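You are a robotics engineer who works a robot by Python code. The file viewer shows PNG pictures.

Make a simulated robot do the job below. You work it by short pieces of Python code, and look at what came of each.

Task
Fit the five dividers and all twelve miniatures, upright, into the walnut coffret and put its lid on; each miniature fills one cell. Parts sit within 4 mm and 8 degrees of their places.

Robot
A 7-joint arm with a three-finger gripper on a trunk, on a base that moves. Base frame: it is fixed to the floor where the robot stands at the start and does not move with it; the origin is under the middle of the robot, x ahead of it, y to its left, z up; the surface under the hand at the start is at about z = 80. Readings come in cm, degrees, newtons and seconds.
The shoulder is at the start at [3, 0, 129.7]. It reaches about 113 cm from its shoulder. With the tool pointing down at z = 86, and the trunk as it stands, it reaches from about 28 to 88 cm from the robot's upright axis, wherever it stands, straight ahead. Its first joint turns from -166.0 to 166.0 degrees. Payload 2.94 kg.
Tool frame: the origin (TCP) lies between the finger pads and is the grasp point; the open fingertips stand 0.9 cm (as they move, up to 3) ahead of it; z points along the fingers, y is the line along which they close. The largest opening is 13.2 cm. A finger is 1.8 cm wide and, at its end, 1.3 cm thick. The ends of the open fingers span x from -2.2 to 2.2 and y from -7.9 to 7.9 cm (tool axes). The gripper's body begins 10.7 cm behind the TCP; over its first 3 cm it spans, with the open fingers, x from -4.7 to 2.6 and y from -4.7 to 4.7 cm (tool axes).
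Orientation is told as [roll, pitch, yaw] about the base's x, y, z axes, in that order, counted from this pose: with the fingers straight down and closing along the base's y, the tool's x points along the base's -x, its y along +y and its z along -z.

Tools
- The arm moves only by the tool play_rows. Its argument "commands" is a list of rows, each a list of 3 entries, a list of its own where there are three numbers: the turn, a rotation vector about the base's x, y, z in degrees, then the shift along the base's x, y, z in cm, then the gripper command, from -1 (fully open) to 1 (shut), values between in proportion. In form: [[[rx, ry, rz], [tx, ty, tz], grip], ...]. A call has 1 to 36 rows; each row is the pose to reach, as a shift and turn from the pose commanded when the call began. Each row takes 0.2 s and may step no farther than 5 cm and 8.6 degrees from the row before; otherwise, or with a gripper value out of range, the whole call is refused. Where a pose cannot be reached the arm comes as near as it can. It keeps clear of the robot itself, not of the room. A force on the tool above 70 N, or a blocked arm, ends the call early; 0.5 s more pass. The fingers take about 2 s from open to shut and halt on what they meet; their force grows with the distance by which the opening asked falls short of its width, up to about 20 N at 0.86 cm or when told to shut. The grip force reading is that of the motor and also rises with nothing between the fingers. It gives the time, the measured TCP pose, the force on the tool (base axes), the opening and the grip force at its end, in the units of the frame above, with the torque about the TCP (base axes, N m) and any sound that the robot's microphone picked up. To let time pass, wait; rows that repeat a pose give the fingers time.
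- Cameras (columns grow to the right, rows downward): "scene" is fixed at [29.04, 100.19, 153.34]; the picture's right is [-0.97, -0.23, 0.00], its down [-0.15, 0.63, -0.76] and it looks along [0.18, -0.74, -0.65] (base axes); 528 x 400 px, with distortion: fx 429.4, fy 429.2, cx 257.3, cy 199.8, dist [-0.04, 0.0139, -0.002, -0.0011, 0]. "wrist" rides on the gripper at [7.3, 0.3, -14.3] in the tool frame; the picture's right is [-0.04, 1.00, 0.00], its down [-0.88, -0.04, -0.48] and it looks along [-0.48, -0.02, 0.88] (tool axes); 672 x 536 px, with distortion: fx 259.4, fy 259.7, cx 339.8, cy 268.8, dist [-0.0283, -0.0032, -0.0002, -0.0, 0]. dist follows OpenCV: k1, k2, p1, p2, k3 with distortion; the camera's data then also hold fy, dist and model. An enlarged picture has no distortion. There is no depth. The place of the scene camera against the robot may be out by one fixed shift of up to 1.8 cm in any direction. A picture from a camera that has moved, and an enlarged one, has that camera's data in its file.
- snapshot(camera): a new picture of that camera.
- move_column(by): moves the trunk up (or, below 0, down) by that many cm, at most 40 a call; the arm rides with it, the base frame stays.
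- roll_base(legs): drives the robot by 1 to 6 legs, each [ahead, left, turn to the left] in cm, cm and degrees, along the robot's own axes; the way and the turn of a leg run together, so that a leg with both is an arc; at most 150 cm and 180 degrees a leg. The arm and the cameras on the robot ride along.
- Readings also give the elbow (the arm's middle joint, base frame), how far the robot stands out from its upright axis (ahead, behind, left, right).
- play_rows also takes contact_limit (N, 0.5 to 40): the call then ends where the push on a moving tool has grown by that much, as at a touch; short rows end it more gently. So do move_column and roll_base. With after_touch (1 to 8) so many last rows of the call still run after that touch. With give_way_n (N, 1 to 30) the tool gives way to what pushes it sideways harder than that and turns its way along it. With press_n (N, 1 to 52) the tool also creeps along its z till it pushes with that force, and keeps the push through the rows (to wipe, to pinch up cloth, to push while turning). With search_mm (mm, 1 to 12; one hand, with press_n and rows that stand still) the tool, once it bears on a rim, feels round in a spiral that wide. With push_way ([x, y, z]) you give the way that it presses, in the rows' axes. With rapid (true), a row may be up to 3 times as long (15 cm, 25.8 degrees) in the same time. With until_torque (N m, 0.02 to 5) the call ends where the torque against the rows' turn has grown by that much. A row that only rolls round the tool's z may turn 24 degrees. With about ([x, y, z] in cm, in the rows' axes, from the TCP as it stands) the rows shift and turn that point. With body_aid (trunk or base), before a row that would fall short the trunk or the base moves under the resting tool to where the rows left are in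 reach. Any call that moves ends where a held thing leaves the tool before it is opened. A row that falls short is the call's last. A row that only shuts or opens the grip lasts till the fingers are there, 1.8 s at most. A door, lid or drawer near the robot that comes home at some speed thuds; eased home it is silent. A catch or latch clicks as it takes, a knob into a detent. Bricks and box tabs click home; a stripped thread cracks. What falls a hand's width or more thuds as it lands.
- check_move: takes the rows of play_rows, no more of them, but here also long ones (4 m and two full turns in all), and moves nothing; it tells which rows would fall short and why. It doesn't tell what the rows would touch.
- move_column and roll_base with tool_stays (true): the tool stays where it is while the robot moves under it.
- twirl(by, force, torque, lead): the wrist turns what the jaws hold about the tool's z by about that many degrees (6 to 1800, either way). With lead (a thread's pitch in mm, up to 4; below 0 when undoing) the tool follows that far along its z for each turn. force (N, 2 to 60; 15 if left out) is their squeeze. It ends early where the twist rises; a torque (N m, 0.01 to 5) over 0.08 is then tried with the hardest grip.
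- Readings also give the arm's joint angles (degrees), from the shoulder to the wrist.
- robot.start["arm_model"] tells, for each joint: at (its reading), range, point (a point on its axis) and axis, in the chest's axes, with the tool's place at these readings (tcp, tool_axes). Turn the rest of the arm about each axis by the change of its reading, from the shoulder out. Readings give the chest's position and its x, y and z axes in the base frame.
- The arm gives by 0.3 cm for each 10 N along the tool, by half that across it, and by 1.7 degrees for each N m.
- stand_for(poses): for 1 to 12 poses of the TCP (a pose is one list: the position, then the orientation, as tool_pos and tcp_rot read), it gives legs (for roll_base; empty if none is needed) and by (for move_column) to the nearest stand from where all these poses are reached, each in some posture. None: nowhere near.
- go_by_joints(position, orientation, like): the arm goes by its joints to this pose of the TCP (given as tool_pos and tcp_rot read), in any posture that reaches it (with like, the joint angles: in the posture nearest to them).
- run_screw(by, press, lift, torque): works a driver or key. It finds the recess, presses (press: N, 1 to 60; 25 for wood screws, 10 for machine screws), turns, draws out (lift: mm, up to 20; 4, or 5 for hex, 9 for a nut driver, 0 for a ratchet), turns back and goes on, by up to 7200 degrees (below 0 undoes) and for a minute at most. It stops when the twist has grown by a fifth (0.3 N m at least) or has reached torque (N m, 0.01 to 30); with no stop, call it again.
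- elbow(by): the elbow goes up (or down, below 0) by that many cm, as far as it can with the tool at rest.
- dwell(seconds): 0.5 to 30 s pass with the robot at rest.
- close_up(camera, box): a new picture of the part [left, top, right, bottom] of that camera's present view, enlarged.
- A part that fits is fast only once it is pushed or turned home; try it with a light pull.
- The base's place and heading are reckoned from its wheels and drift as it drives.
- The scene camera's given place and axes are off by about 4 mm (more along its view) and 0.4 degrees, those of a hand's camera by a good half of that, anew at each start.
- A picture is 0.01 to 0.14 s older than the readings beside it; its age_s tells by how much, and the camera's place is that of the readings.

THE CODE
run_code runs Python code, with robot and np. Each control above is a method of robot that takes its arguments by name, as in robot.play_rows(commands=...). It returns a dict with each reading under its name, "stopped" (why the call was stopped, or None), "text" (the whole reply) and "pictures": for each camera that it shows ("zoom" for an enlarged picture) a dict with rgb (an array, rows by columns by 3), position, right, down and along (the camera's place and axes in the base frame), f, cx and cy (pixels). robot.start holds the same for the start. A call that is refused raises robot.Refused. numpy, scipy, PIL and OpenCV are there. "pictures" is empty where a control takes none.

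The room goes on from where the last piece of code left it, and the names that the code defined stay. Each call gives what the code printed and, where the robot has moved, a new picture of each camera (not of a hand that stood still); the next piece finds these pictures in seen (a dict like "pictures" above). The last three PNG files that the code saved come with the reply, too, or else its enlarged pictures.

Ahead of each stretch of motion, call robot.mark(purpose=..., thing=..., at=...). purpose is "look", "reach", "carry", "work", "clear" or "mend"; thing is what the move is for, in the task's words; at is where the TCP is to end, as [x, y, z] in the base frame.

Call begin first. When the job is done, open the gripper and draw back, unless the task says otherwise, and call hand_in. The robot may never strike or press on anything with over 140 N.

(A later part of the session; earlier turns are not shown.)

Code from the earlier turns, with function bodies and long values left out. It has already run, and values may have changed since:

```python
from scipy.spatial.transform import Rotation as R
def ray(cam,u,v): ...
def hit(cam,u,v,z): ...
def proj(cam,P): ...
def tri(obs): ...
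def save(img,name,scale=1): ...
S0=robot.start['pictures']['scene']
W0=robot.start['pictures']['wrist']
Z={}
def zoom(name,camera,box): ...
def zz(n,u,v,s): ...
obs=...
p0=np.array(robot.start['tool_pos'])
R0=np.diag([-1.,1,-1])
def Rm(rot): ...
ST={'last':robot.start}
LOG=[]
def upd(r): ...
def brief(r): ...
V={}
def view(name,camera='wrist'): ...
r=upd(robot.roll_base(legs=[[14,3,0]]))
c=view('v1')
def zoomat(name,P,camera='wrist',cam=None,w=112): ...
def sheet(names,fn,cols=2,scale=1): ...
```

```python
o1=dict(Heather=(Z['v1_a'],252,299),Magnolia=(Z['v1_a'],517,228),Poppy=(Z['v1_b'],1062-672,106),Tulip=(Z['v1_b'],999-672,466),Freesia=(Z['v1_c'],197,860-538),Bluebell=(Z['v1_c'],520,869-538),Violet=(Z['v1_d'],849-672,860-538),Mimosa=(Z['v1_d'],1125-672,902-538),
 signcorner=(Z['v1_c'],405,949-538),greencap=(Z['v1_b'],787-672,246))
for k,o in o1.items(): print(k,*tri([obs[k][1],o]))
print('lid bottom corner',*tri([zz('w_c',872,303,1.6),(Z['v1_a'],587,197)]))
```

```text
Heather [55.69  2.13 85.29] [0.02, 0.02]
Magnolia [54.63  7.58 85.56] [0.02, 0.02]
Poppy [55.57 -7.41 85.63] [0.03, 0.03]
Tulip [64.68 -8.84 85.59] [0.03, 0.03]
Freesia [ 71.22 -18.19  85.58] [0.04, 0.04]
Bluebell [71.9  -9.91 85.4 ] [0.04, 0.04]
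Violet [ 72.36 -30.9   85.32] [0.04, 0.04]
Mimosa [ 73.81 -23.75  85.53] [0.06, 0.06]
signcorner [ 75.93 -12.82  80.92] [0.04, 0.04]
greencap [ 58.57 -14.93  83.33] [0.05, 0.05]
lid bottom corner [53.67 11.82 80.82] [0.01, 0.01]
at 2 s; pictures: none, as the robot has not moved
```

```python
print({c:(p['position'].tolist(),p['along'].tolist()) for c,p in r['pictures'].items()})
s=robot.snapshot(camera='wrist'); print(s['text'], s.keys()); print(s['pictures']['wrist']['position'].tolist(), s['pictures']['wrist']['right'].tolist())
def camR(c): return np.stack([c['right'],c['down'],c['along']],1)
for c,rr in [(W0,robot.start),(V['v1'],r)]:
    Rt=Rm(rr['tcp_rot']); print(Rt.T@(c['position']-np.array(rr['tool_pos'])), np.round(Rt.T@camR(c),4).T.tolist())
```

```text
{}
taken dict_keys(['stopped', 'text', 'taken', 'pictures'])
[57.78, -13.73, 123.13] [0.0449, 0.999, 0.0007]
[  7.25   0.46 -14.41] [[-0.0437, 0.9991, 0.0018], [-0.8777, -0.0376, -0.4777], [-0.4771, -0.0223, 0.8786]]
[  7.46   0.59 -14.42] [[-0.0432, 0.9991, 0.0009], [-0.8783, -0.0374, -0.4766], [-0.4761, -0.0214, 0.8791]]
at 2 s; pictures: none, as the robot has not moved
```

```python
CMD={'p':np.array([65.10,-14.15,108.75]),'R':Rm([0.1,0.15,-0.15]),'g':-1.0,'yaw':-0.15}
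def gfor(gap): return float(np.clip(1-gap/6.6,-1,1))
def Ryaw(yaw,tilt=(0,0)): return R.from_euler('xy',tilt,degrees=True).as_matrix()@Rm([0,0,yaw])
def make_rows(wps,v=4.0,w=7.5,smooth=1,hold=0):
    """wps: list of (pos,yaw,gap or None[,speed]); returns absolute list of (pos,yaw,g)"""
    pts=[np.r_[CMD['p'],CMD['yaw'],CMD['g']]]; cost=[]
    for wp in wps:
        p,y,gap=wp[:3]; sp=wp[3] if len(wp)>3 else v
        q=np.r_[p,pts[-1][3] if y is None else y,pts[-1][4] if gap is None else gfor(gap)]
        cost.append(max(np.linalg.norm(q[:3]-pts[-1][:3])/sp,abs(q[3]-pts[-1][3])/w,0.3)); pts.append(q)
    pts=np.array(pts); T=np.r_[0,np.cumsum(cost)]; n=max(1,int(np.ceil(T[-1]-1e-6)))
    ts=np.linspace(0,T[-1],n+1); A=np.stack([np.interp(ts,T,pts[:,k]) for k in range(5)],1)
    for _ in range(smooth):
        A=np.vstack([A[:1],A,A[-1:]]); A=0.5*(A[1:]+A[:-1])
    A=A[1:]
    if hold: A=np.vstack([A]+[A[-1:]]*hold)
    return A
def rel_rows(A,tilt=(0,0)):
    rows=[]; n=len(A)
    # residual tilt of the commanded pose is faded out over the rows
    E=R.from_matrix(CMD['R']@Ryaw(CMD['yaw']).T).as_rotvec(); E1=R.from_euler('xy',tilt,degrees=True).as_rotvec()
    for i,a in enumerate(A):
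        f=min(1,(i+1)/max(1,min(n,6))); Rt=R.from_rotvec(E*(1-f)+E1*f).as_matrix()@Ryaw(a[3])
        rv=np.degrees(R.from_matrix(Rt@CMD['R'].T).as_rotvec())
        rows.append([rv.tolist(),(a[:3]-CMD['p']).tolist(),float(np.clip(a[4],-1,1))])
    return rows,Rt
def sync(r,g=None):
    CMD['p']=np.array(r['tool_pos'],float); y=r['tcp_rot'][2]; y+=360*round((CMD['yaw']-y)/360); CMD['yaw']=y; CMD['R']=Rm(r['tcp_rot'])
def go(wps,v=4.0,w=7.5,smooth=1,hold=0,tilt=(0,0),quiet=False,**kw):
    A=make_rows(wps,v,w,smooth,hold)
    while len(A):
        B,A=A[:36],A[36:]
        rows,Rt=rel_rows(B,tilt)
        r=upd(robot.play_rows(commands=rows,**kw))
        CMD['g']=float(B[-1][4])
        if r['stopped']:
            sync(r); break
        CMD['p']=B[-1][:3].copy(); CMD['yaw']=float(B[-1][3]); CMD['R']=Rt
    LOG.append((CMD['p'].copy(),CMD['yaw'],r['tool_pos'],r['tcp_rot']))
    if not quiet: print('cmd',CMD['p'],round(CMD['yaw'],2)); brief(r)
    return r
def view(name,camera='wrist'):
    r=robot.snapshot(camera=camera); c=dict(r['pictures'][camera]); c['tcp']=np.array(ST['last']['tool_pos']); c['rot']=np.array(ST['last']['tcp_rot']); c['cmd']=(CMD['p'].copy(),CMD['R'].copy()); c['gap']=ST['last']['finger_gap']; V[name]=c; return c
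robot.mark(purpose='reach',thing='first long divider',at=[70.3,43.5,85])
r=go([([67.5,27,104],78,9.0)])
c=view('v2'); Rt=Rm(c['rot']); print(Rt.T@(c['position']-c['tcp']), CMD['R'].T@(c['position']-CMD['p']))
```

```text
cmd [ 67.5  27.  104. ] 78.0
{'stopped': None, 'time_s': 6.6, 'tool_pos': [67.38, 26.8, 104.14], 'tcp_rot': [0.1, 0.2, 78.1], 'ft_force': [1.3, 0.1, -0.2], 'torque': [-0.01, -0.05, 0.03], 'finger_gap': 8.99, 'grasp_force': 0.1, 'joint angles': [-25.5, 20.7, 27.7, 95.4, -0.1, 35.9, -52.8]}
   ["joints allow a turn about the tool's z of: [220.0, -120.0]"]
[  7.19   0.46 -14.33] [  7.36   0.5  -14.5 ]
at 7 s; pictures: scene, wrist
```

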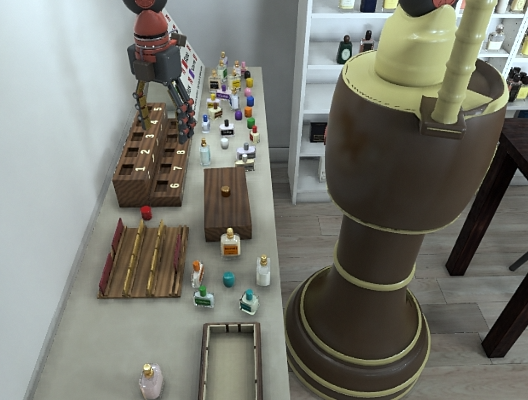

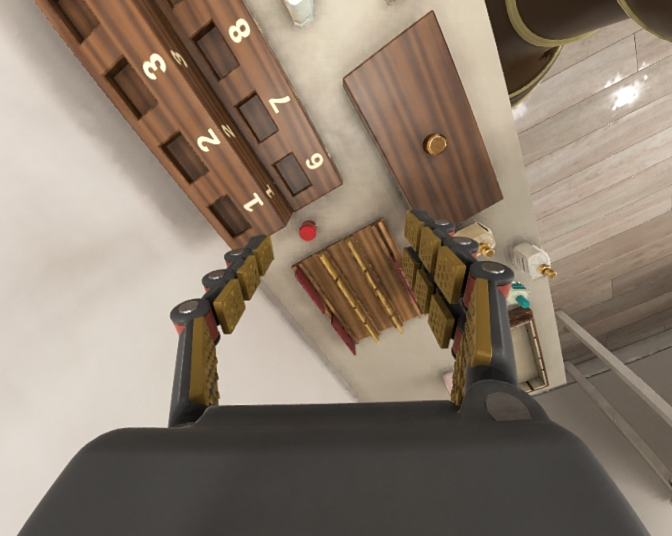

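```python
zoomat('v2_rack',(355,285),cam=V['v2'],w=180); zoomat('v2_lid',(425,125),cam=V['v2'],w=290); zoomat('v2_cof',(520,340),cam=V['v2'],w=130)
zoom('s2_hand','scene',[110,60,220,150])
save(Z['v2_rack']['rgb'],'m1.png',2); sheet(['v2_lid','v2_cof'],'m2.png'); save(Z['s2_hand']['rgb'],'m3.png',2)
print(proj(Z['s2_hand'],ST['last']['tool_pos'])*2)
```

```text
[[527.92 646.05]]
at 7 s; pictures: m1.png, m2.png, m3.png
```

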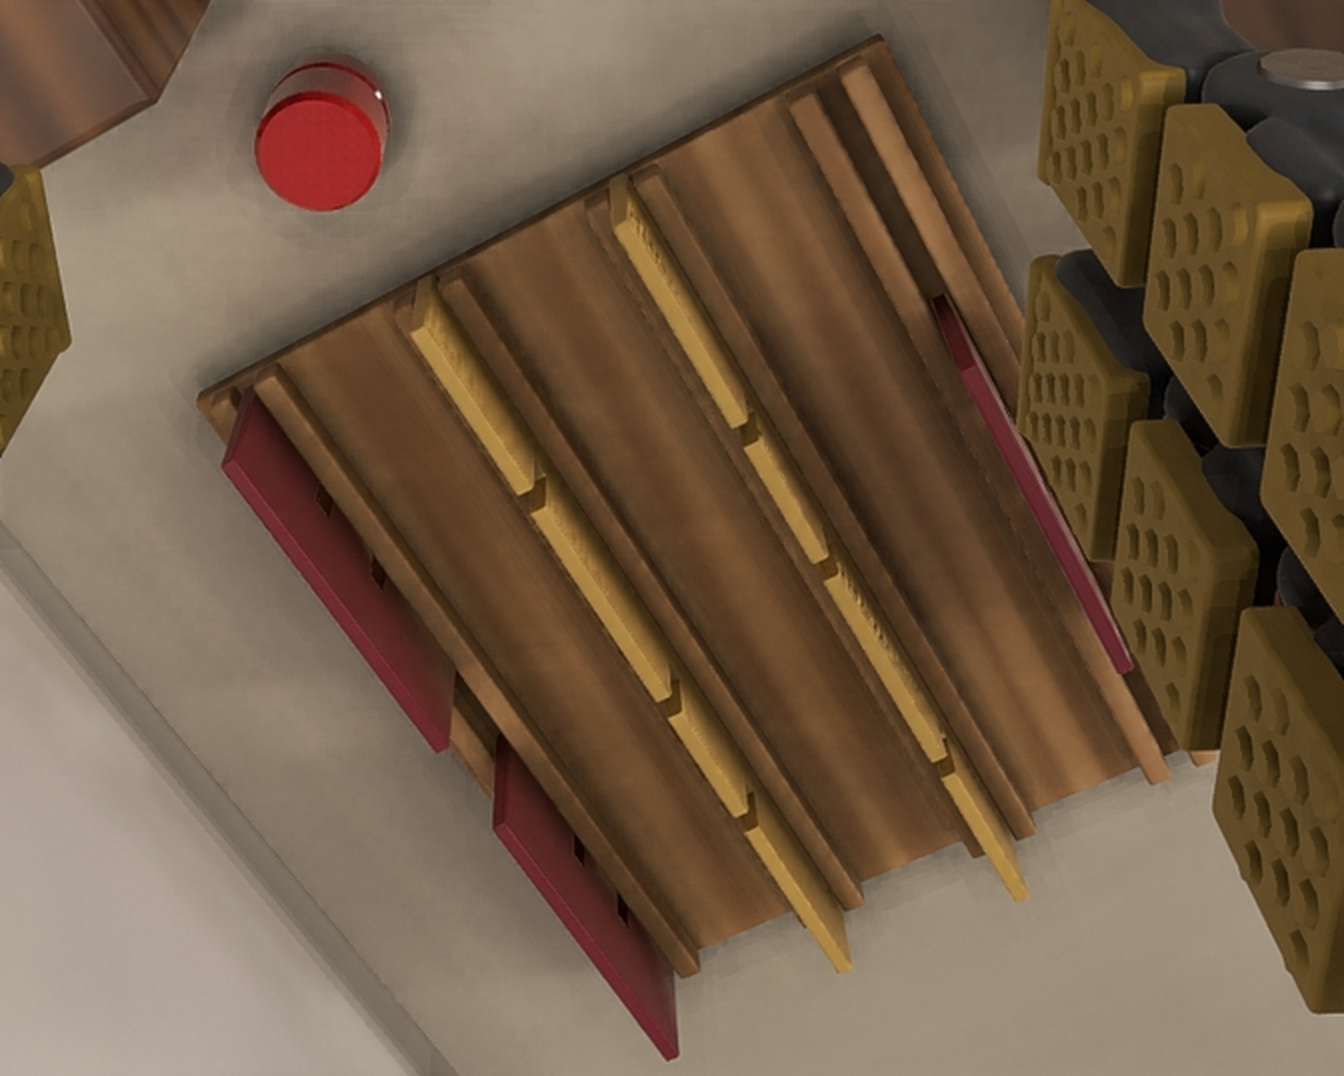

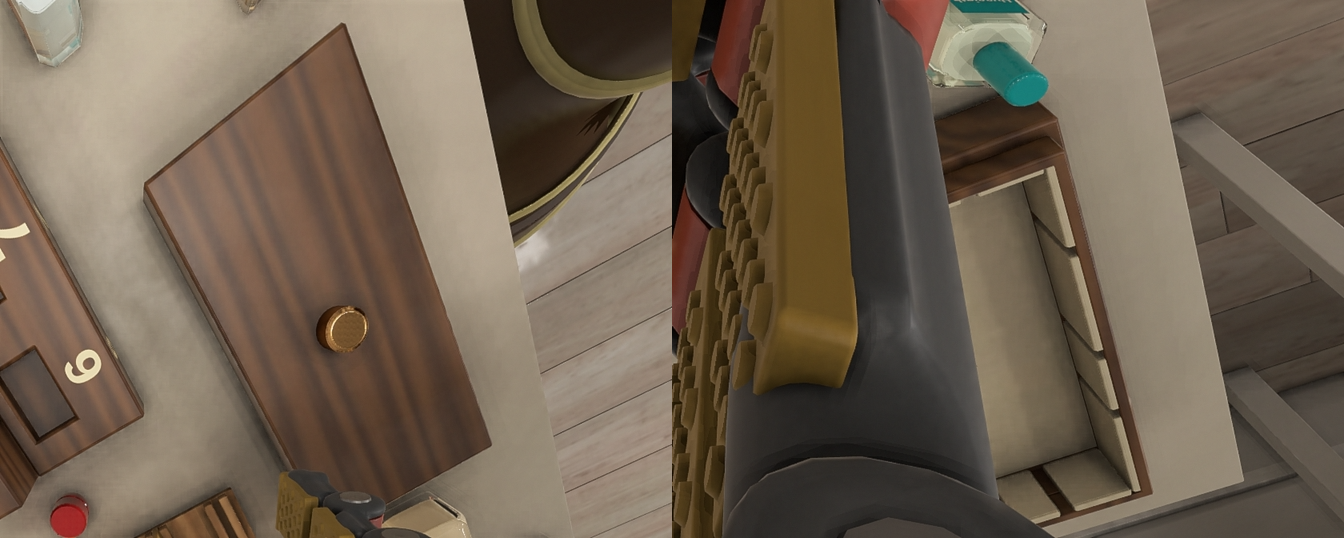

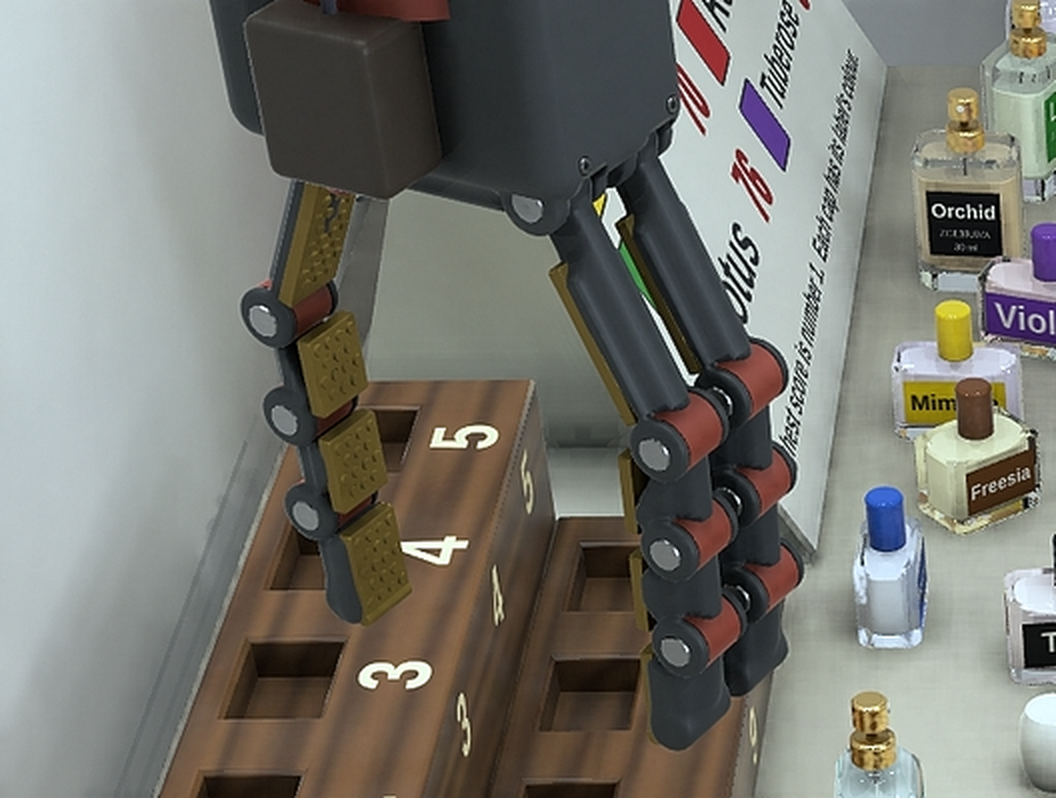

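```python
for z in (83,83.5):
  print('z',z)
  for k,p in dict(g1=[(420,333),(524,492),(538,514),(662,700),(674,716),(740,817),(752,830),(845,970)],g2=[(619,224),(738,425),(752,448),(820,561),(832,582),(935,760),(947,776),(1020,899)],r2=[(229,465),(442,750)],r1=[(501,826),(673,1057)],r3=[(968,372),(1124,670)]).items():
    P=np.array([hit(*zz('v2_rack',u,v,2),z) for u,v in p]); d=P[-1]-P[0]; print(k,P[0],P[-1],(P[0]+P[-1])/2,np.linalg.norm(P-P[0],axis=1),np.degrees(np.arctan2(d[1],d[0])))
print('lid corner',*tri([zz('w_c',1005,345,1.6),(Z['v2_lid'],344,25)]))
print('wall',[hit(*zz('v2_rack',u,v,2),80.3)@[0.963,0.269,0] for u,v in [(0,520),(455,1075),(0,560),(420,1075)]])
```

```text
z 83
g1 [72.39 35.79 83.  ] [67.09 55.23 83.  ] [69.74 45.51 83.  ] [ 0.    4.32  4.95 10.63 11.16 14.54 15.03 20.15] 105.26705508458592
g2 [67.88 34.46 83.  ] [62.56 54.   83.  ] [65.22 44.23 83.  ] [ 0.    5.23  5.87  9.13  9.75 15.37 15.93 20.26] 105.22670477050886
r2 [77.19 37.77 83.  ] [74.89 46.18 83.  ] [76.04 41.98 83.  ] [0.   8.72] 105.30675158610711
r1 [74.16 48.69 83.  ] [71.87 57.08 83.  ] [73.02 52.89 83.  ] [0.   8.69] 105.23633877711153
r3 [61.65 39.46 83.  ] [59.36 47.83 83.  ] [60.5  43.64 83.  ] [0.   8.67] 105.28607830345109
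z 83.5
g1 [72.29 35.57 83.5 ] [67.06 54.73 83.5 ] [69.68 45.15 83.5 ] [ 0.    4.26  4.88 10.48 11.   14.33 14.82 19.87] 105.26705508458593
g2 [67.85 34.25 83.5 ] [62.61 53.52 83.5 ] [65.23 43.89 83.5 ] [ 0.    5.15  5.78  9.    9.61 15.15 15.71 19.97] 105.22670477050883
r2 [77.03 37.52 83.5 ] [74.76 45.81 83.5 ] [75.89 41.67 83.5 ] [0.  8.6] 105.30675158610714
r1 [74.03 48.29 83.5 ] [71.78 56.56 83.5 ] [72.91 52.42 83.5 ] [0.   8.57] 105.23633877711153
r3 [61.7  39.19 83.5 ] [59.45 47.43 83.5 ] [60.57 43.31 83.5 ] [0.   8.55] 105.28607830345102
lid corner [53.8  11.88 85.05] [0.16, 0.16]
wall [np.float64(91.16071751745542), np.float64(91.33970231375099), np.float64(91.83845768795736), np.float64(92.17698423231552)]
at 7 s; pictures: none, as the robot has not moved
```

```python
r=go([([69.3,43,99],100,3.5),([69.8,45.2,94],105.25,2.4,2.5)],hold=1)
c=view('v3'); Rt=Rm(c['rot']); print(Rt.T@(c['position']-c['tcp']), CMD['R'].T@(c['position']-CMD['p']))
zoomat('v3_rack',(345,235),cam=V['v3'],w=330); zoomat('v3_f',(345,235),cam=V['v3'],w=130)
zoomat('s3_hand',ST['last']['tool_pos'],camera='scene',w=100)
save(Z['v3_rack']['rgb'],'m1.png',2); save(Z['v3_f']['rgb'],'m2.png',2); save(Z['s3_hand']['rgb'],'m3.png',2)
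```

```text
cmd [69.8 45.2 94. ] 105.25
{'stopped': None, 'time_s': 8.6, 'tool_pos': [69.69, 45.23, 94.01], 'tcp_rot': [0.0, 0.1, 105.3], 'ft_force': [-0.3, 0.1, -0.6], 'torque': [0.01, 0.0, -0.01], 'finger_gap': 2.36, 'grasp_force': 0.1, 'joint angles': [-38.9, 42.9, 24.3, 73.7, -0.1, 38.8, -66.5]}
   ["joints allow a turn about the tool's z of: [230.0, -100.0]"]
[  7.17   0.38 -14.46] [  7.09   0.47 -14.48]
at 9 s; pictures: scene, wrist, m1.png, m2.png, m3.png
```

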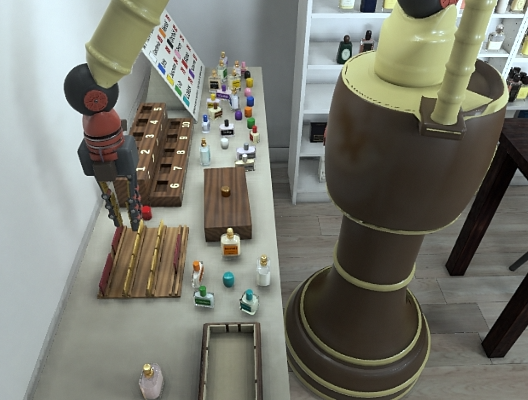

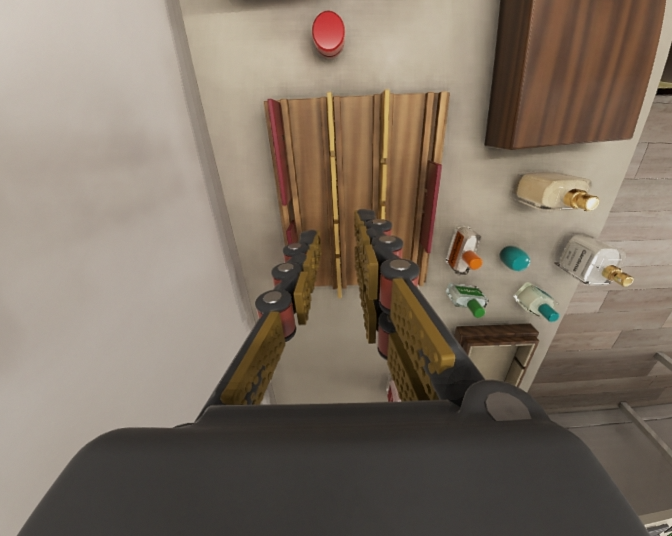

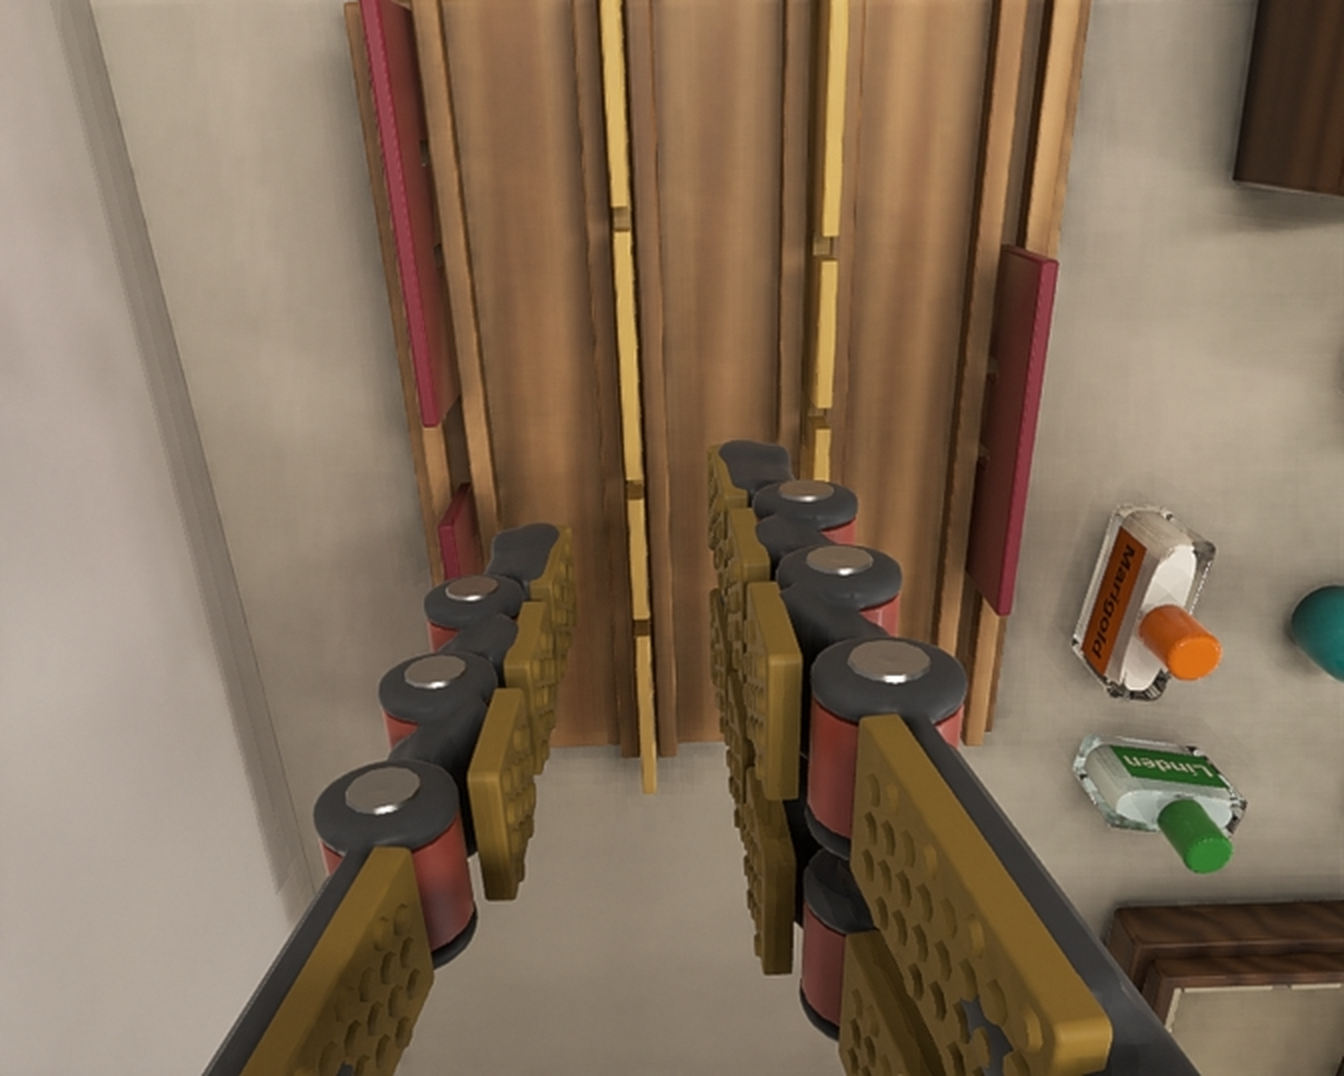

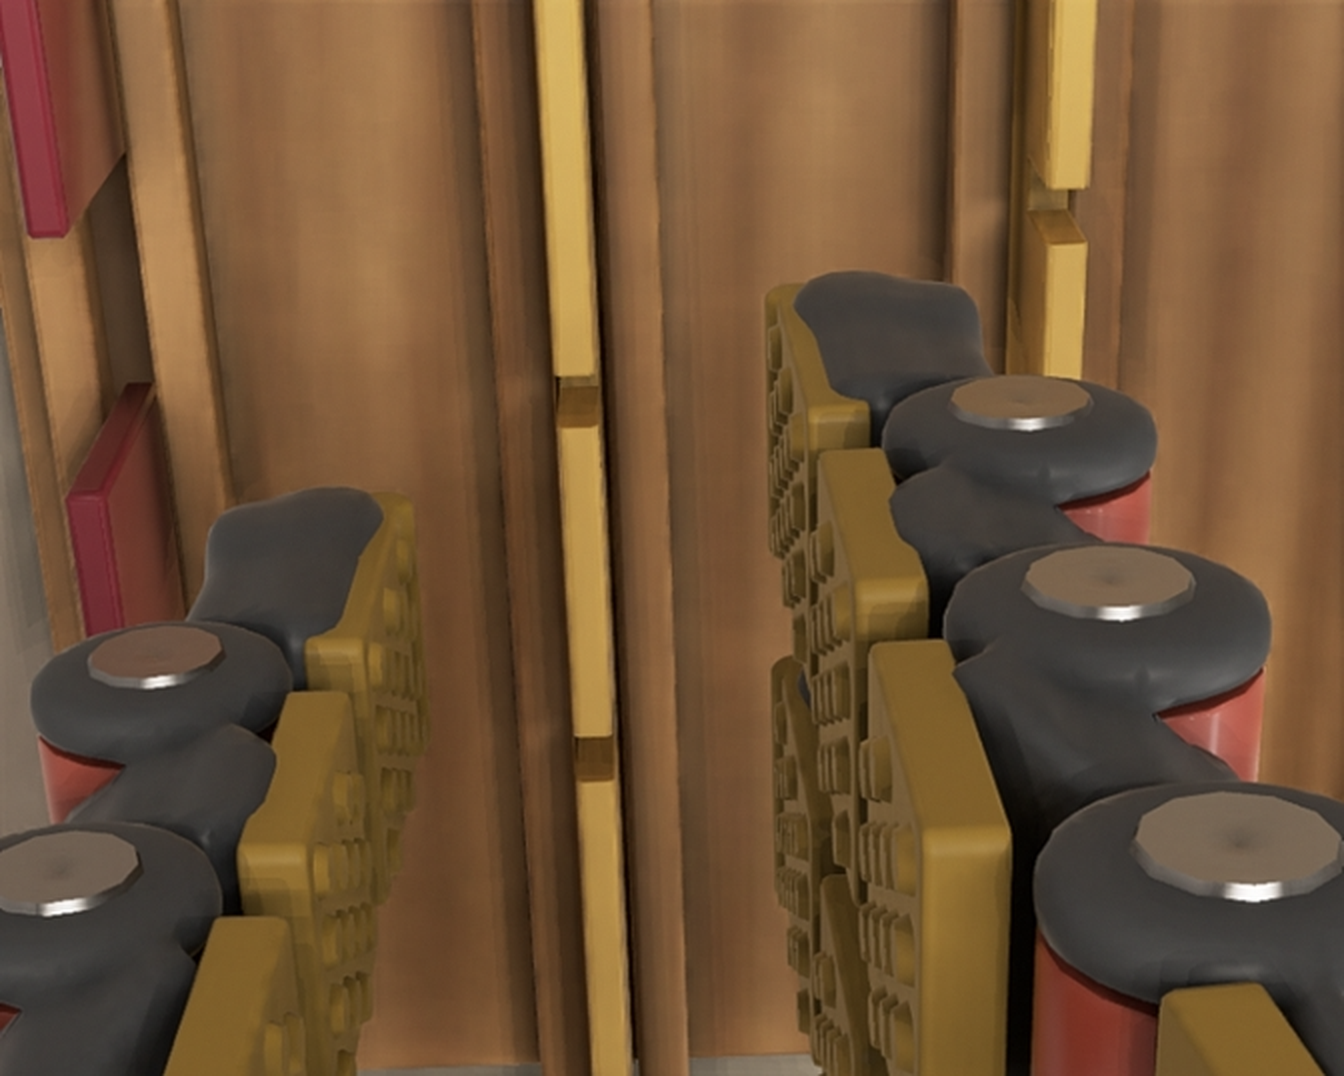

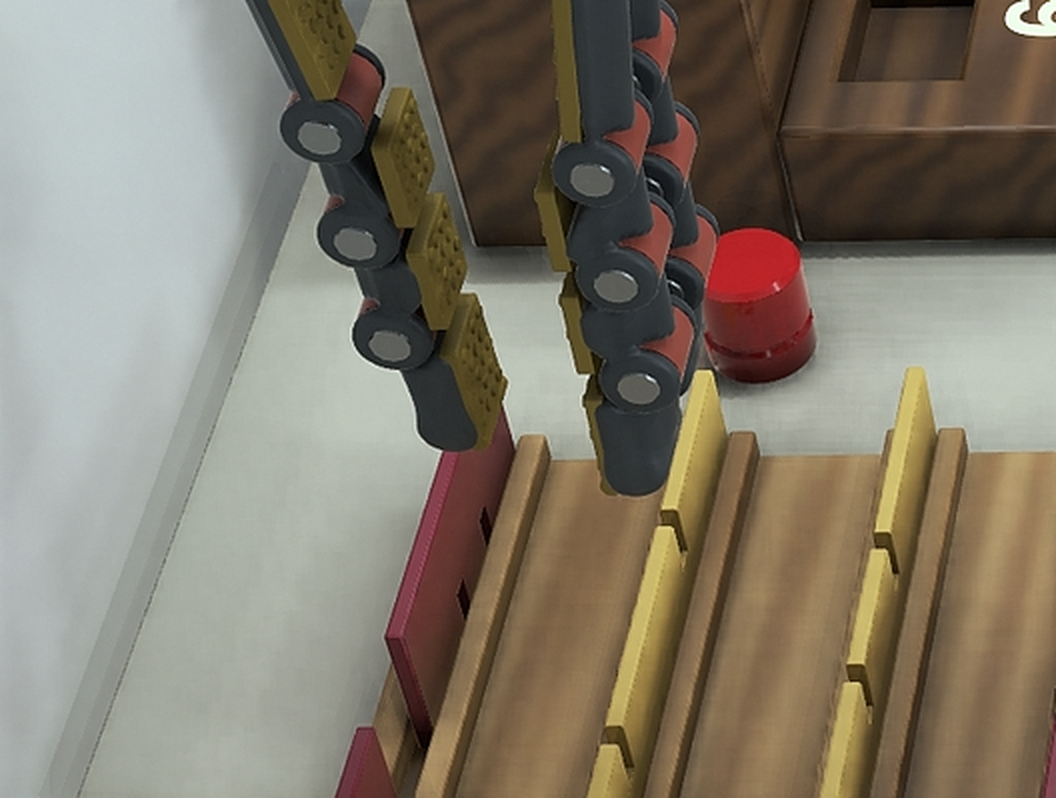

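```python
zoomat('v3_top',(357,140),cam=V['v3'],w=210); zoomat('v3_min',(500,285),cam=V['v3'],w=140)
save(Z['v3_top']['rgb'],'m1.png',2); save(Z['v3_min']['rgb'],'m2.png',2)
# nominal mount, from the mean of the camera data
def mount_est():
    Rs=[];ts=[]
    for c,rr in [(W0,(robot.start['tool_pos'],robot.start['tcp_rot']))]+[(V[k],(V[k]['tcp'],V[k]['rot'])) for k in V if V[k]['f']<300]:
        Rt=Rm(rr[1]); Rs.append(Rt.T@camR(c)); ts.append(Rt.T@(c['position']-np.array(rr[0])))
    return R.from_matrix(np.array(Rs)).mean().as_matrix(), np.mean(ts,0), np.array(ts)
Rc,tc,ts=mount_est(); print(Rc.T.round(4).tolist(),tc,ts)
def toolray(cam,u,v):
    o,d=ray(cam,u,v); dl=camR(cam).T@d; return np.array([7.3,0.3,-14.3]), Rc@dl
def tplane(cam,u,v,ax,val):
    o,d=toolray(cam,u,v); return o+d*(val-o[ax])/d[ax]
print('R tip',tplane(*zz('v3_f',767,288,2),0,2.2),tplane(*zz('v3_f',769,548,2),0,0.4), tplane(*zz('v3_f',773,662,2),0,-0.4))
print('L tip',tplane(*zz('v3_f',412,495,2),0,0.9),tplane(*zz('v3_f',431,735,2),0,-0.9))
for k,(a,b) in dict(g1s2=((662,700),(577,376)),g1s2b=((674,716),(580,427)),g1s3=((740,817),(593,737)),g1s3b=((752,830),(597,781)),g2s1=((738,425),(1068,188)),g2s1b=((752,448),(1066,243)),r2=((442,750),(47,236)),r1=((501,826),(88,497))).items():
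    print(k,*tri([zz('v2_rack',*a,2),zz('v3_f',*b,2)]))
print('g1 end',*tri([zz('v2_rack',845,970,2),zz('v3_rack',650,793,2)]))
```

```text
[[-0.0428, 0.9991, 0.0007], [-0.8784, -0.0373, -0.4765], [-0.476, -0.021, 0.8792]] [  7.27   0.47 -14.41] [[  7.25   0.46 -14.41]
 [  7.46   0.59 -14.42]
 [  7.19   0.46 -14.33]
 [  7.17   0.38 -14.46]]
R tip [2.2  1.08 3.59] [0.4  1.06 3.38] [-0.4   1.07  3.21]
L tip [ 0.9  -1.42  3.38] [-0.9  -1.42  3.28]
g1s2 [69.75 46.28 82.65] [0.06, 0.06]
g1s2b [69.59 46.8  82.63] [0.07, 0.07]
g1s3 [68.72 50.17 82.55] [0.06, 0.06]
g1s3b [68.54 50.75 82.41] [0.07, 0.07]
g2s1 [65.61 43.6  77.34] [1.38, 1.38]
g2s1b [65.44 44.19 77.53] [1.34, 1.34]
r2 [74.89 45.82 83.46] [0.12, 0.12]
r1 [74.18 48.34 83.39] [0.12, 0.12]
g1 end [67.14 56.06 82.14] [0.02, 0.02]
at 9 s; pictures: m1.png, m2.png
```

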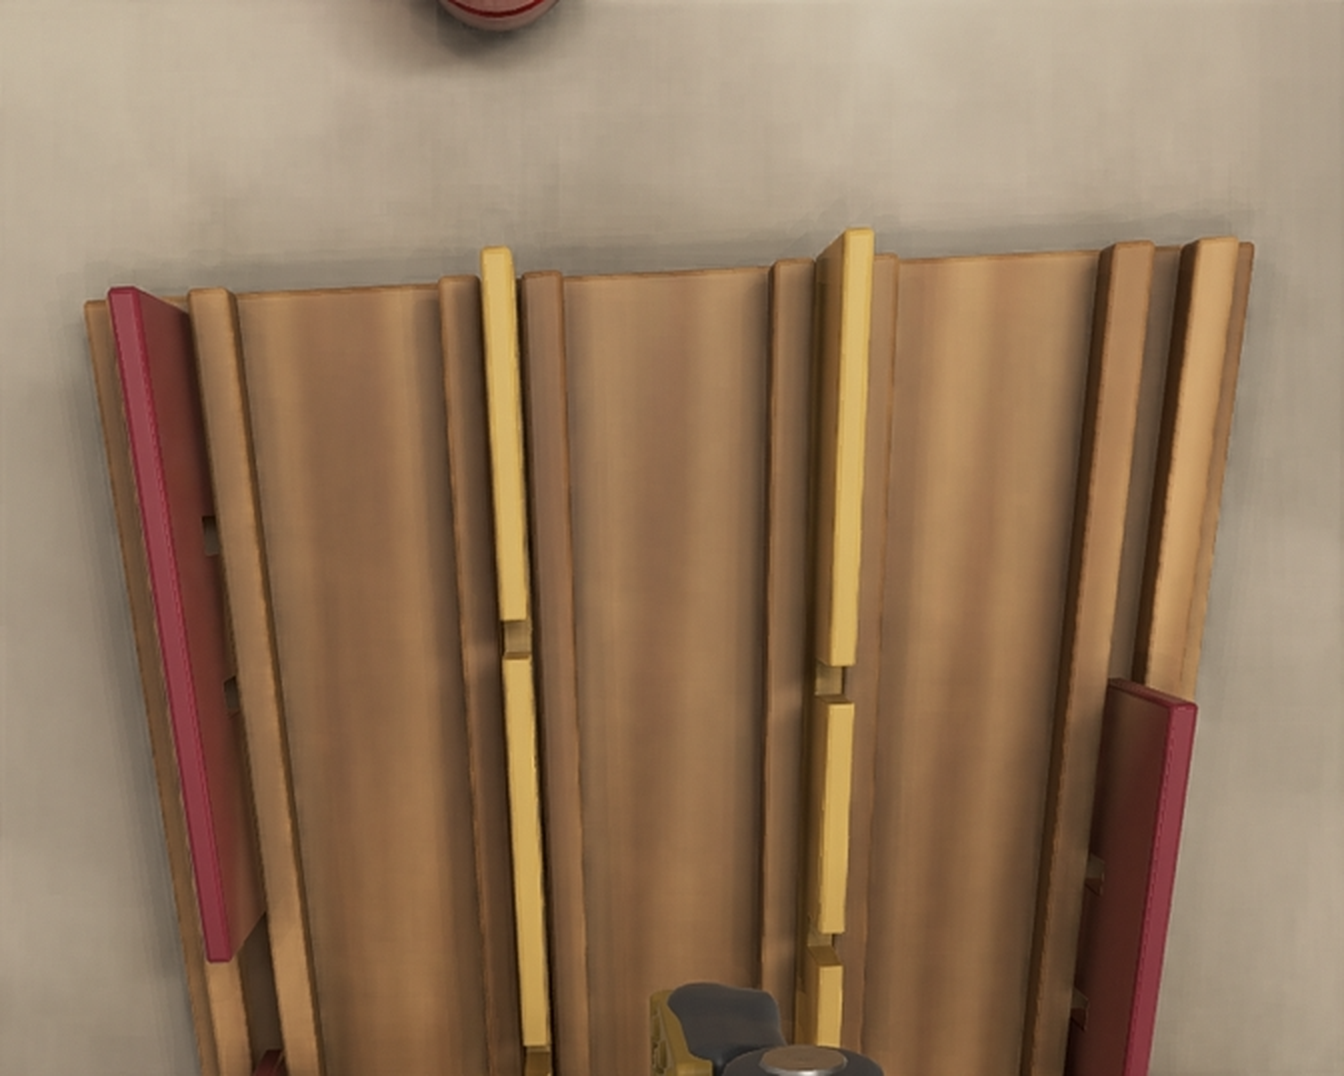

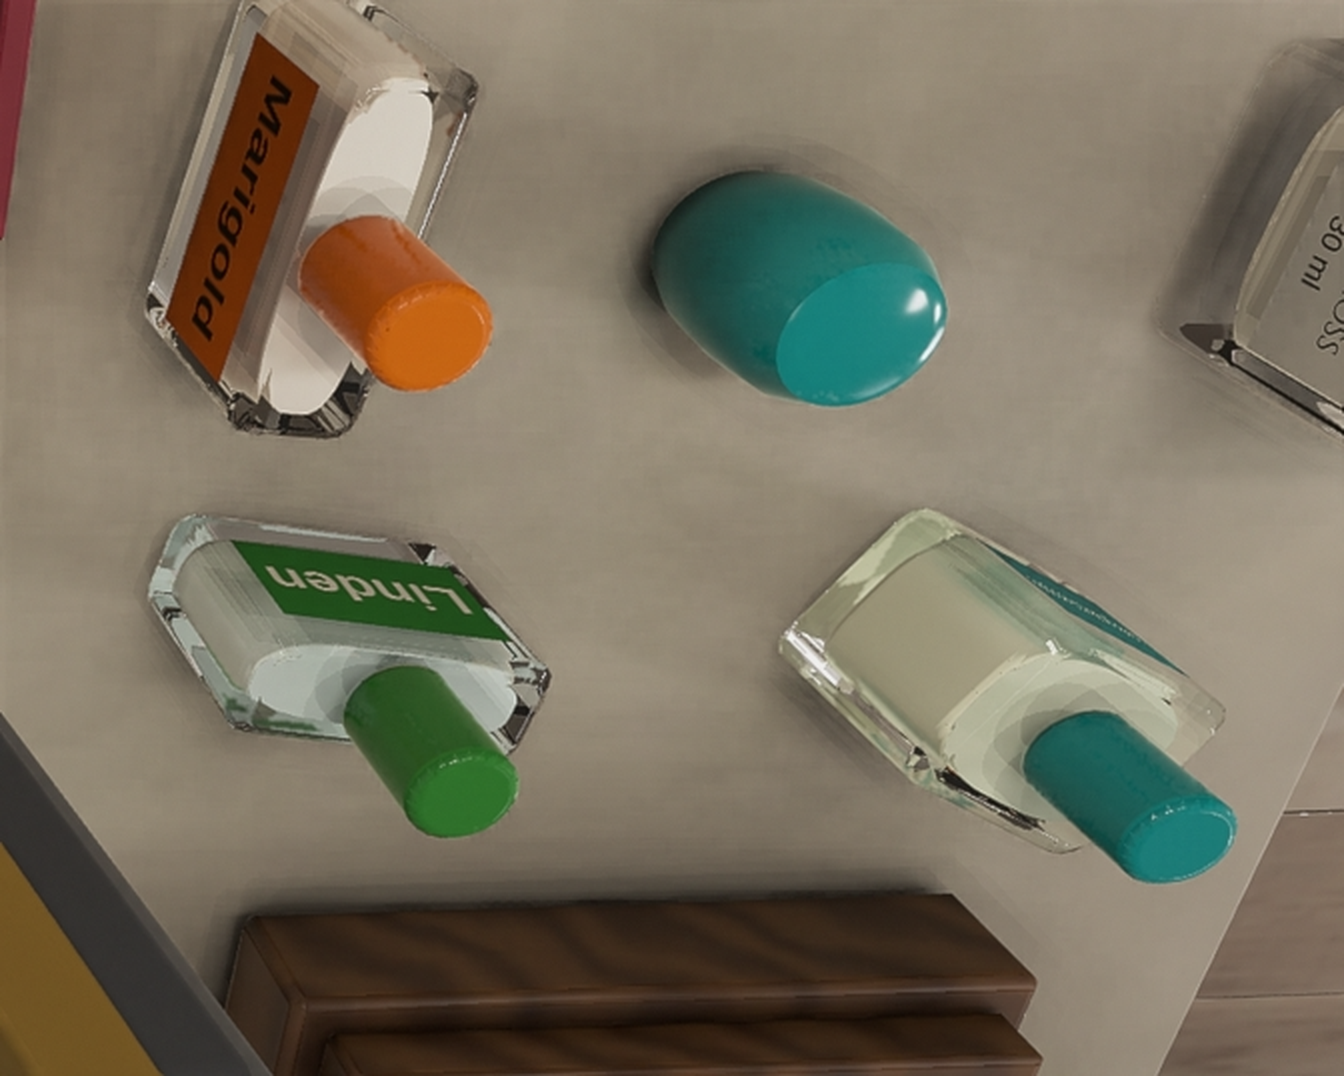

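```python
from scipy.optimize import least_squares
from scipy.sparse import lil_matrix
V['v0']=dict(W0); V['v0']['tcp']=np.array(robot.start['tool_pos']); V['v0']['rot']=np.array(robot.start['tcp_rot'])
TC0=np.array([7.27,0.42,-14.38]); RC0=Rc.copy()
def viewof(zn):
    z=Z[zn]
    if np.allclose(z['position'],S0['position']): return 'scene'
    for k,c in V.items():
        if np.allclose(c['position'],z['position'],atol=1e-6): return k
    raise KeyError(zn)
def prior_pose(k):
    c=V[k]; Rs=[Rm(c['rot']),camR(c)@RC0.T]; 
    Rt=R.from_matrix(np.array(Rs)).mean(weights=[1,2]).as_matrix()
    ps=[c['tcp'],c['position']-Rt@TC0]
    return np.mean(ps,0),Rt
OBS=[]
def add(zn,s,**pts):
    z=Z[zn]; vw=viewof(zn)
    for k,(u,v) in pts.items():
        u=(u+0.5)/s-0.5; v=(v+0.5)/s-0.5
        OBS.append((vw,k,(u-z['cx'])/z['f'],(v-z['cy'])/z['f'],max(1.2/z['f'],0.0005)))
add('s_rack',2,g1e2=(366,672),g1s3b=(406,512),g1s3a=(411,502),g1s2b=(435,400),g1s2a=(438,390),g1s1b=(474,236),g1s1a=(478,225),g1e1=(503,116),
  g2e2=(555,668),g2s3b=(582,533),g2s3a=(585,520),g2s2b=(619,353),g2s2a=(621,342),g2s1b=(637,253),g2s1a=(640,241),g2e1=(664,114),
  r1e2=(170,641),r1e1=(247,387),r2e2=(268,319),r2e1=(334,103),r3e2=(765,461),r3e1=(799,231),rackA=(880,176),redcap=(536,35))
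add('v2_rack',2,g1e1=(420,333),g1s1a=(524,492),g1s1b=(538,514),g1s2a=(662,700),g1s2b=(674,716),g1s3a=(740,817),g1s3b=(752,830),g1e2=(845,970),
  g2e1=(619,224),g2s1a=(738,425),g2s1b=(752,448),g2s2a=(820,561),g2s2b=(832,582),g2s3a=(935,760),g2s3b=(947,776),g2e2=(1020,899),
  r2e1=(229,465),r2e2=(442,750),r1e1=(501,826),r1e2=(673,1057),r3e1=(968,372),r3e2=(1124,670),rackA=(880,40),rackB=(200,402),redcap=(319,152))
add('v3_top',2,g1e1=(497,249),g1s1a=(513,620),g1s1b=(517,657),g2e1=(860,231),g2s1a=(843,665),g2s1b=(841,703),r2e1=(122,290),r3e1=(1184,706),rackB=(85,302),rackA=(1254,243))
add('v3_f',2,g1s2a=(577,376),g1s2b=(580,427),g1s3a=(593,737),g1s3b=(597,781),g2s2a=(1068,188),g2s2b=(1066,243),r2e2=(47,236),r1e1=(88,497))
add('v3_rack',2,g1e2=(650,793),r3e2=(1003,613))
add('s_min1',2,Marigold=(203,317),Linden=(257,527),Hyacinth=(647,558),tealcap=(471,422))
add('v3_min',2,Marigold=(430,336),Linden=(462,793),Hyacinth=(1181,839),tealcap=(858,334))
add('v2_cof',1,Hyacinth=(1025-672,88))
add('s_lid',2,lidA=(276,123),lidB=(634,103),lidD=(694,618),knob=(468,293))
add('v2_lid',1,lidA=(146,184),lidB=(344,25),lidD=(491,446),knob=(348,329))
add('w_c',1.6,lidB=(1005,345),Heather=(512,464),Magnolia=(791,407))
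add('w_b',1.6,Mimosa=(188,777),Freesia=(369,701),Bluebell=(652,706),Tulip=(703,492),Poppy=(782,162),greencap=(469,259),signc=(539,727))
add('w_a',1.6,Violet=(615,593))
add('s_a',2,Violet=(406,485),Mimosa=(278,590),Freesia=(306,695),Camellia=(637,205))
add('s_b',2,Bluebell=(244,123),Tulip=(487,177),Poppy=(808,249),Heather=(711,443),Magnolia=(696,574),greencap=(767,167))
add('v1_a',1,Heather=(252,299),Magnolia=(517,228)); add('v1_b',1,Poppy=(390,106),Tulip=(327,466),greencap=(115,246))
add('v1_c',1,Freesia=(197,322),Bluebell=(520,331),signc=(405,411)); add('v1_d',1,Violet=(177,322),Mimosa=(453,364)); add('v1_e',1.5,Camellia=(217,462))
CAL={}
def BA(verbose=True):
    views=sorted({o[0] for o in OBS}-{'scene'}); names=sorted({o[1] for o in OBS})
    names=[n for n in names if len({o[0] for o in OBS if o[1]==n})>=2]; ob=[o for o in OBS if o[1] in names]
    pri={k:prior_pose(k) for k in views}; RS=camR(S0); RS=R.from_matrix(RS).as_matrix()
    def cams(x):
        Rc_=RC0@R.from_rotvec(np.radians(x[3:6])).as_matrix(); tc_=TC0+x[:3]
        C={'scene':(S0['position']+x[6:9],R.from_rotvec(np.radians(x[9:12])).as_matrix()@RS)}; T={}
        for i,k in enumerate(views):
            d=x[12+6*i:18+6*i]; p=pri[k][0]+d[:3]; Rt=R.from_rotvec(np.radians(d[3:])).as_matrix()@pri[k][1]
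            C[k]=(p+Rt@tc_,Rt@Rc_); T[k]=(p,Rt)
        return C,T,Rc_,tc_
    n0=12+6*len(views); x0=np.zeros(n0); C=cams(x0)[0]; P0=[]
    for n in names:
        A=np.zeros((3,3));b=np.zeros(3)
        for vw,k,a,c,s in ob:
            if k==n:
                d=C[vw][1]@[a,c,1]; d/=np.linalg.norm(d); M=np.eye(3)-np.outer(d,d); A+=M; b+=M@C[vw][0]
        P0.append(np.linalg.solve(A,b))
    x0=np.r_[x0,np.ravel(P0)]; idx=np.array([names.index(o[1]) for o in ob]); uv=np.array([o[2:4] for o in ob]); sg=np.array([o[4] for o in ob])
    sig=np.r_[[0.2]*3,[0.25]*3,[1.2]*3,[0.5]*3,np.ravel([[0.3]*2+[0.1,0.1,0.1,0.4] if k=='v0' else [0.07]*3+[0.07]*3 for k in views])]
    def res(x):
        C,T,Rc_,tc_=cams(x); P=x[n0:].reshape(-1,3)
        O=np.array([C[o[0]][0] for o in ob]); M=np.array([C[o[0]][1] for o in ob])
        X=np.einsum('nji,nj->ni',M,P[idx]-O); e=(X[:,:2]/X[:,2:]-uv)/sg[:,None]
        e=e/np.sqrt(np.sqrt(1+(e**2).sum(1,keepdims=True)/4))
        ex=[]
        for (a,b,tp,sx) in FING:
            X=Rc_.T@(np.array(tp)-tc_); ex+=list((X[:2]/X[2]-[a,b])*X[2]/np.array(sx))
        return np.r_[e.ravel(),x[:n0]/sig,ex]
    s=least_squares(res,x0,x_scale=1.0); x=s.x; C,T,Rc_,tc_=cams(x)
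    cov=np.linalg.inv(s.jac.T@s.jac); sd=np.sqrt(np.diag(cov))
    CAL.update(C=C,T=T,Rc=Rc_,tc=tc_,P={n:x[n0+3*i:n0+3*i+3] for i,n in enumerate(names)},sd={n:sd[n0+3*i:n0+3*i+3] for i,n in enumerate(names)})
    if verbose:
        e=s.fun[:2*len(ob)].reshape(-1,2); print('rms',np.sqrt((e**2).mean()).round(2),'mount',tc_,x[3:6],'sd',sd[:6],'scene',x[6:12])
        for i,k in enumerate(views): print(k,x[12+6*i:18+6*i])
        print('worst',[(ob[i][0],ob[i][1],e[i].round(1).tolist()) for i in np.argsort(-np.abs(e).max(1))[:5]])
FING=[]
BA()
for n,p in CAL['P'].items(): print(n,p,CAL['sd'][n])
```

```text
rms 0.37 mount [  7.1    0.43 -14.4 ] [-0.18 -0.09  0.  ] sd [0.13 0.15 0.2  0.14 0.18 0.17] scene [ 0.63  0.33 -0.65  0.45  0.42 -0.11]
v0 [ 0.04 -0.   -0.06 -0.01  0.   -0.04]
v1 [-0.   -0.01  0.03  0.01  0.   -0.03]
v2 [ 0.04  0.02  0.04  0.02 -0.02  0.01]
v3 [-0.04 -0.02 -0.03 -0.01  0.    0.02]
worst [('v2', 'rackB', [-1.5, 0.3]), ('v0', 'Heather', [-0.3, 1.4]), ('scene', 'lidA', [1.1, -0.2]), ('scene', 'g2s2b', [-1.0, -0.1]), ('v2', 'g1s2a', [1.0, -0.4])]
Bluebell [ 72.32 -10.    85.32] [0.17 0.16 0.28]
Camellia [ 71.21 -51.64  85.5 ] [0.3  0.59 0.49]
Freesia [ 71.68 -18.32  85.36] [0.19 0.19 0.3 ]
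Heather [56.07  2.04 85.26] [0.1  0.11 0.27]
Hyacinth [42.64 51.35 85.16] [0.14 0.17 0.27]
Linden [51.68 52.66 85.2 ] [0.14 0.18 0.26]
Magnolia [55.01  7.61 85.32] [0.1  0.11 0.27]
Marigold [55.03 46.96 85.24] [0.13 0.16 0.26]
Mimosa [ 74.26 -23.9   85.38] [0.21 0.22 0.31]
Poppy [55.93 -7.43 85.31] [0.12 0.13 0.28]
Tulip [65.12 -8.9  85.32] [0.15 0.15 0.28]
Violet [ 72.7  -31.01  85.38] [0.23 0.26 0.34]
g1e1 [72.56 35.94 83.37] [0.16 0.14 0.27]
g1e2 [67.28 55.41 83.3 ] [0.17 0.2  0.26]
g1s1a [71.45 40.19 83.23] [0.16 0.15 0.27]
g1s1b [71.29 40.67 83.35] [0.16 0.15 0.27]
g1s2a [69.77 46.25 83.24] [0.16 0.17 0.26]
g1s2b [69.63 46.7  83.35] [0.16 0.17 0.26]
g1s3a [68.77 50.01 83.21] [0.16 0.18 0.26]
g1s3b [68.62 50.45 83.31] [0.16 0.18 0.26]
g2e1 [68.04 34.69 83.27] [0.14 0.13 0.26]
g2e2 [62.75 54.16 83.28] [0.16 0.19 0.26]
g2s1a [66.67 39.71 83.26] [0.14 0.14 0.26]
g2s1b [66.54 40.22 83.35] [0.14 0.14 0.26]
g2s2a [65.66 43.44 83.25] [0.14 0.15 0.26]
g2s2b [65.53 43.92 83.35] [0.14 0.15 0.26]
g2s3a [64.06 49.51 83.21] [0.16 0.18 0.26]
g2s3b [63.88 49.99 83.29] [0.16 0.18 0.26]
greencap [ 58.96 -15.02  83.03] [0.14 0.16 0.3 ]
knob [55.4  24.15 86.88] [0.1  0.11 0.26]
lidA [63.97 15.4  84.8 ] [0.12 0.13 0.28]
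lidB [54.02 12.02 84.85] [0.09 0.1  0.27]
lidD [46.85 32.99 84.86] [0.1  0.12 0.27]
r1e1 [74.12 48.15 84.22] [0.18 0.18 0.26]
r1e2 [71.92 56.29 84.22] [0.19 0.21 0.26]
r2e1 [77.04 37.49 84.26] [0.18 0.15 0.27]
r2e2 [74.82 45.73 84.19] [0.18 0.17 0.26]
r3e1 [61.97 39.11 84.21] [0.13 0.13 0.26]
r3e2 [59.74 47.27 84.2 ] [0.14 0.16 0.26]
rackA [62.15 33.18 80.61] [0.12 0.12 0.27]
rackB [78.43 37.63 80.58] [0.19 0.16 0.3 ]
redcap [73.47 31.9  82.83] [0.16 0.14 0.27]
signc [ 76.43 -12.93  80.72] [0.25 0.18 0.42]
tealcap [48.34 46.68 82.84] [0.13 0.15 0.27]
at 9 s; pictures: none, as the robot has not moved
```

```python
zoomat('s3_tip',(128,226),camera='scene',w=50); zoomat('v3_tip',(340,235),cam=V['v3'],w=80)
save(Z['s3_tip']['rgb'],'m1.png',2); save(Z['v3_tip']['rgb'],'m2.png',2)
add('s3_hand',2,th3a=(507,384),th3b=(488,447)); add('v3_f',2,th3a=(412,497),th3b=(431,735))
BA()
p,Rt=CAL['T']['v3']
for k in ['th3a','th3b']: print(k,Rt.T@(CAL['P'][k]-p), CAL['P'][k])
print(CAL['P']['g1e1'],CAL['P']['g1e2'])
```

```text
rms 0.38 mount [  7.08   0.39 -14.4 ] [-0.17 -0.04  0.03] sd [0.13 0.15 0.2  0.14 0.18 0.17] scene [ 0.4   0.23 -0.76  0.5   0.22 -0.1 ]
v0 [ 0.02 -0.02 -0.06 -0.02 -0.   -0.02]
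v1 [-0.01 -0.01  0.02  0.    0.   -0.03]
v2 [ 0.04  0.03  0.04  0.02 -0.02  0.02]
v3 [-0.03 -0.02 -0.03 -0.02  0.01  0.01]
worst [('v2', 'rackB', [-1.5, 0.3]), ('v0', 'Heather', [-0.3, 1.4]), ('scene', 'g2s2b', [-1.1, -0.1]), ('scene', 'lidA', [1.0, -0.2]), ('scene', 'g1s3a', [-1.0, -0.3])]
th3a [ 0.89 -1.28  2.51] [71.12 44.74 91.51]
th3b [-0.88 -1.28  2.52] [70.67 46.44 91.5 ]
[72.56 35.96 83.41] [67.28 55.41 83.34]
at 9 s; pictures: m1.png, m2.png
```

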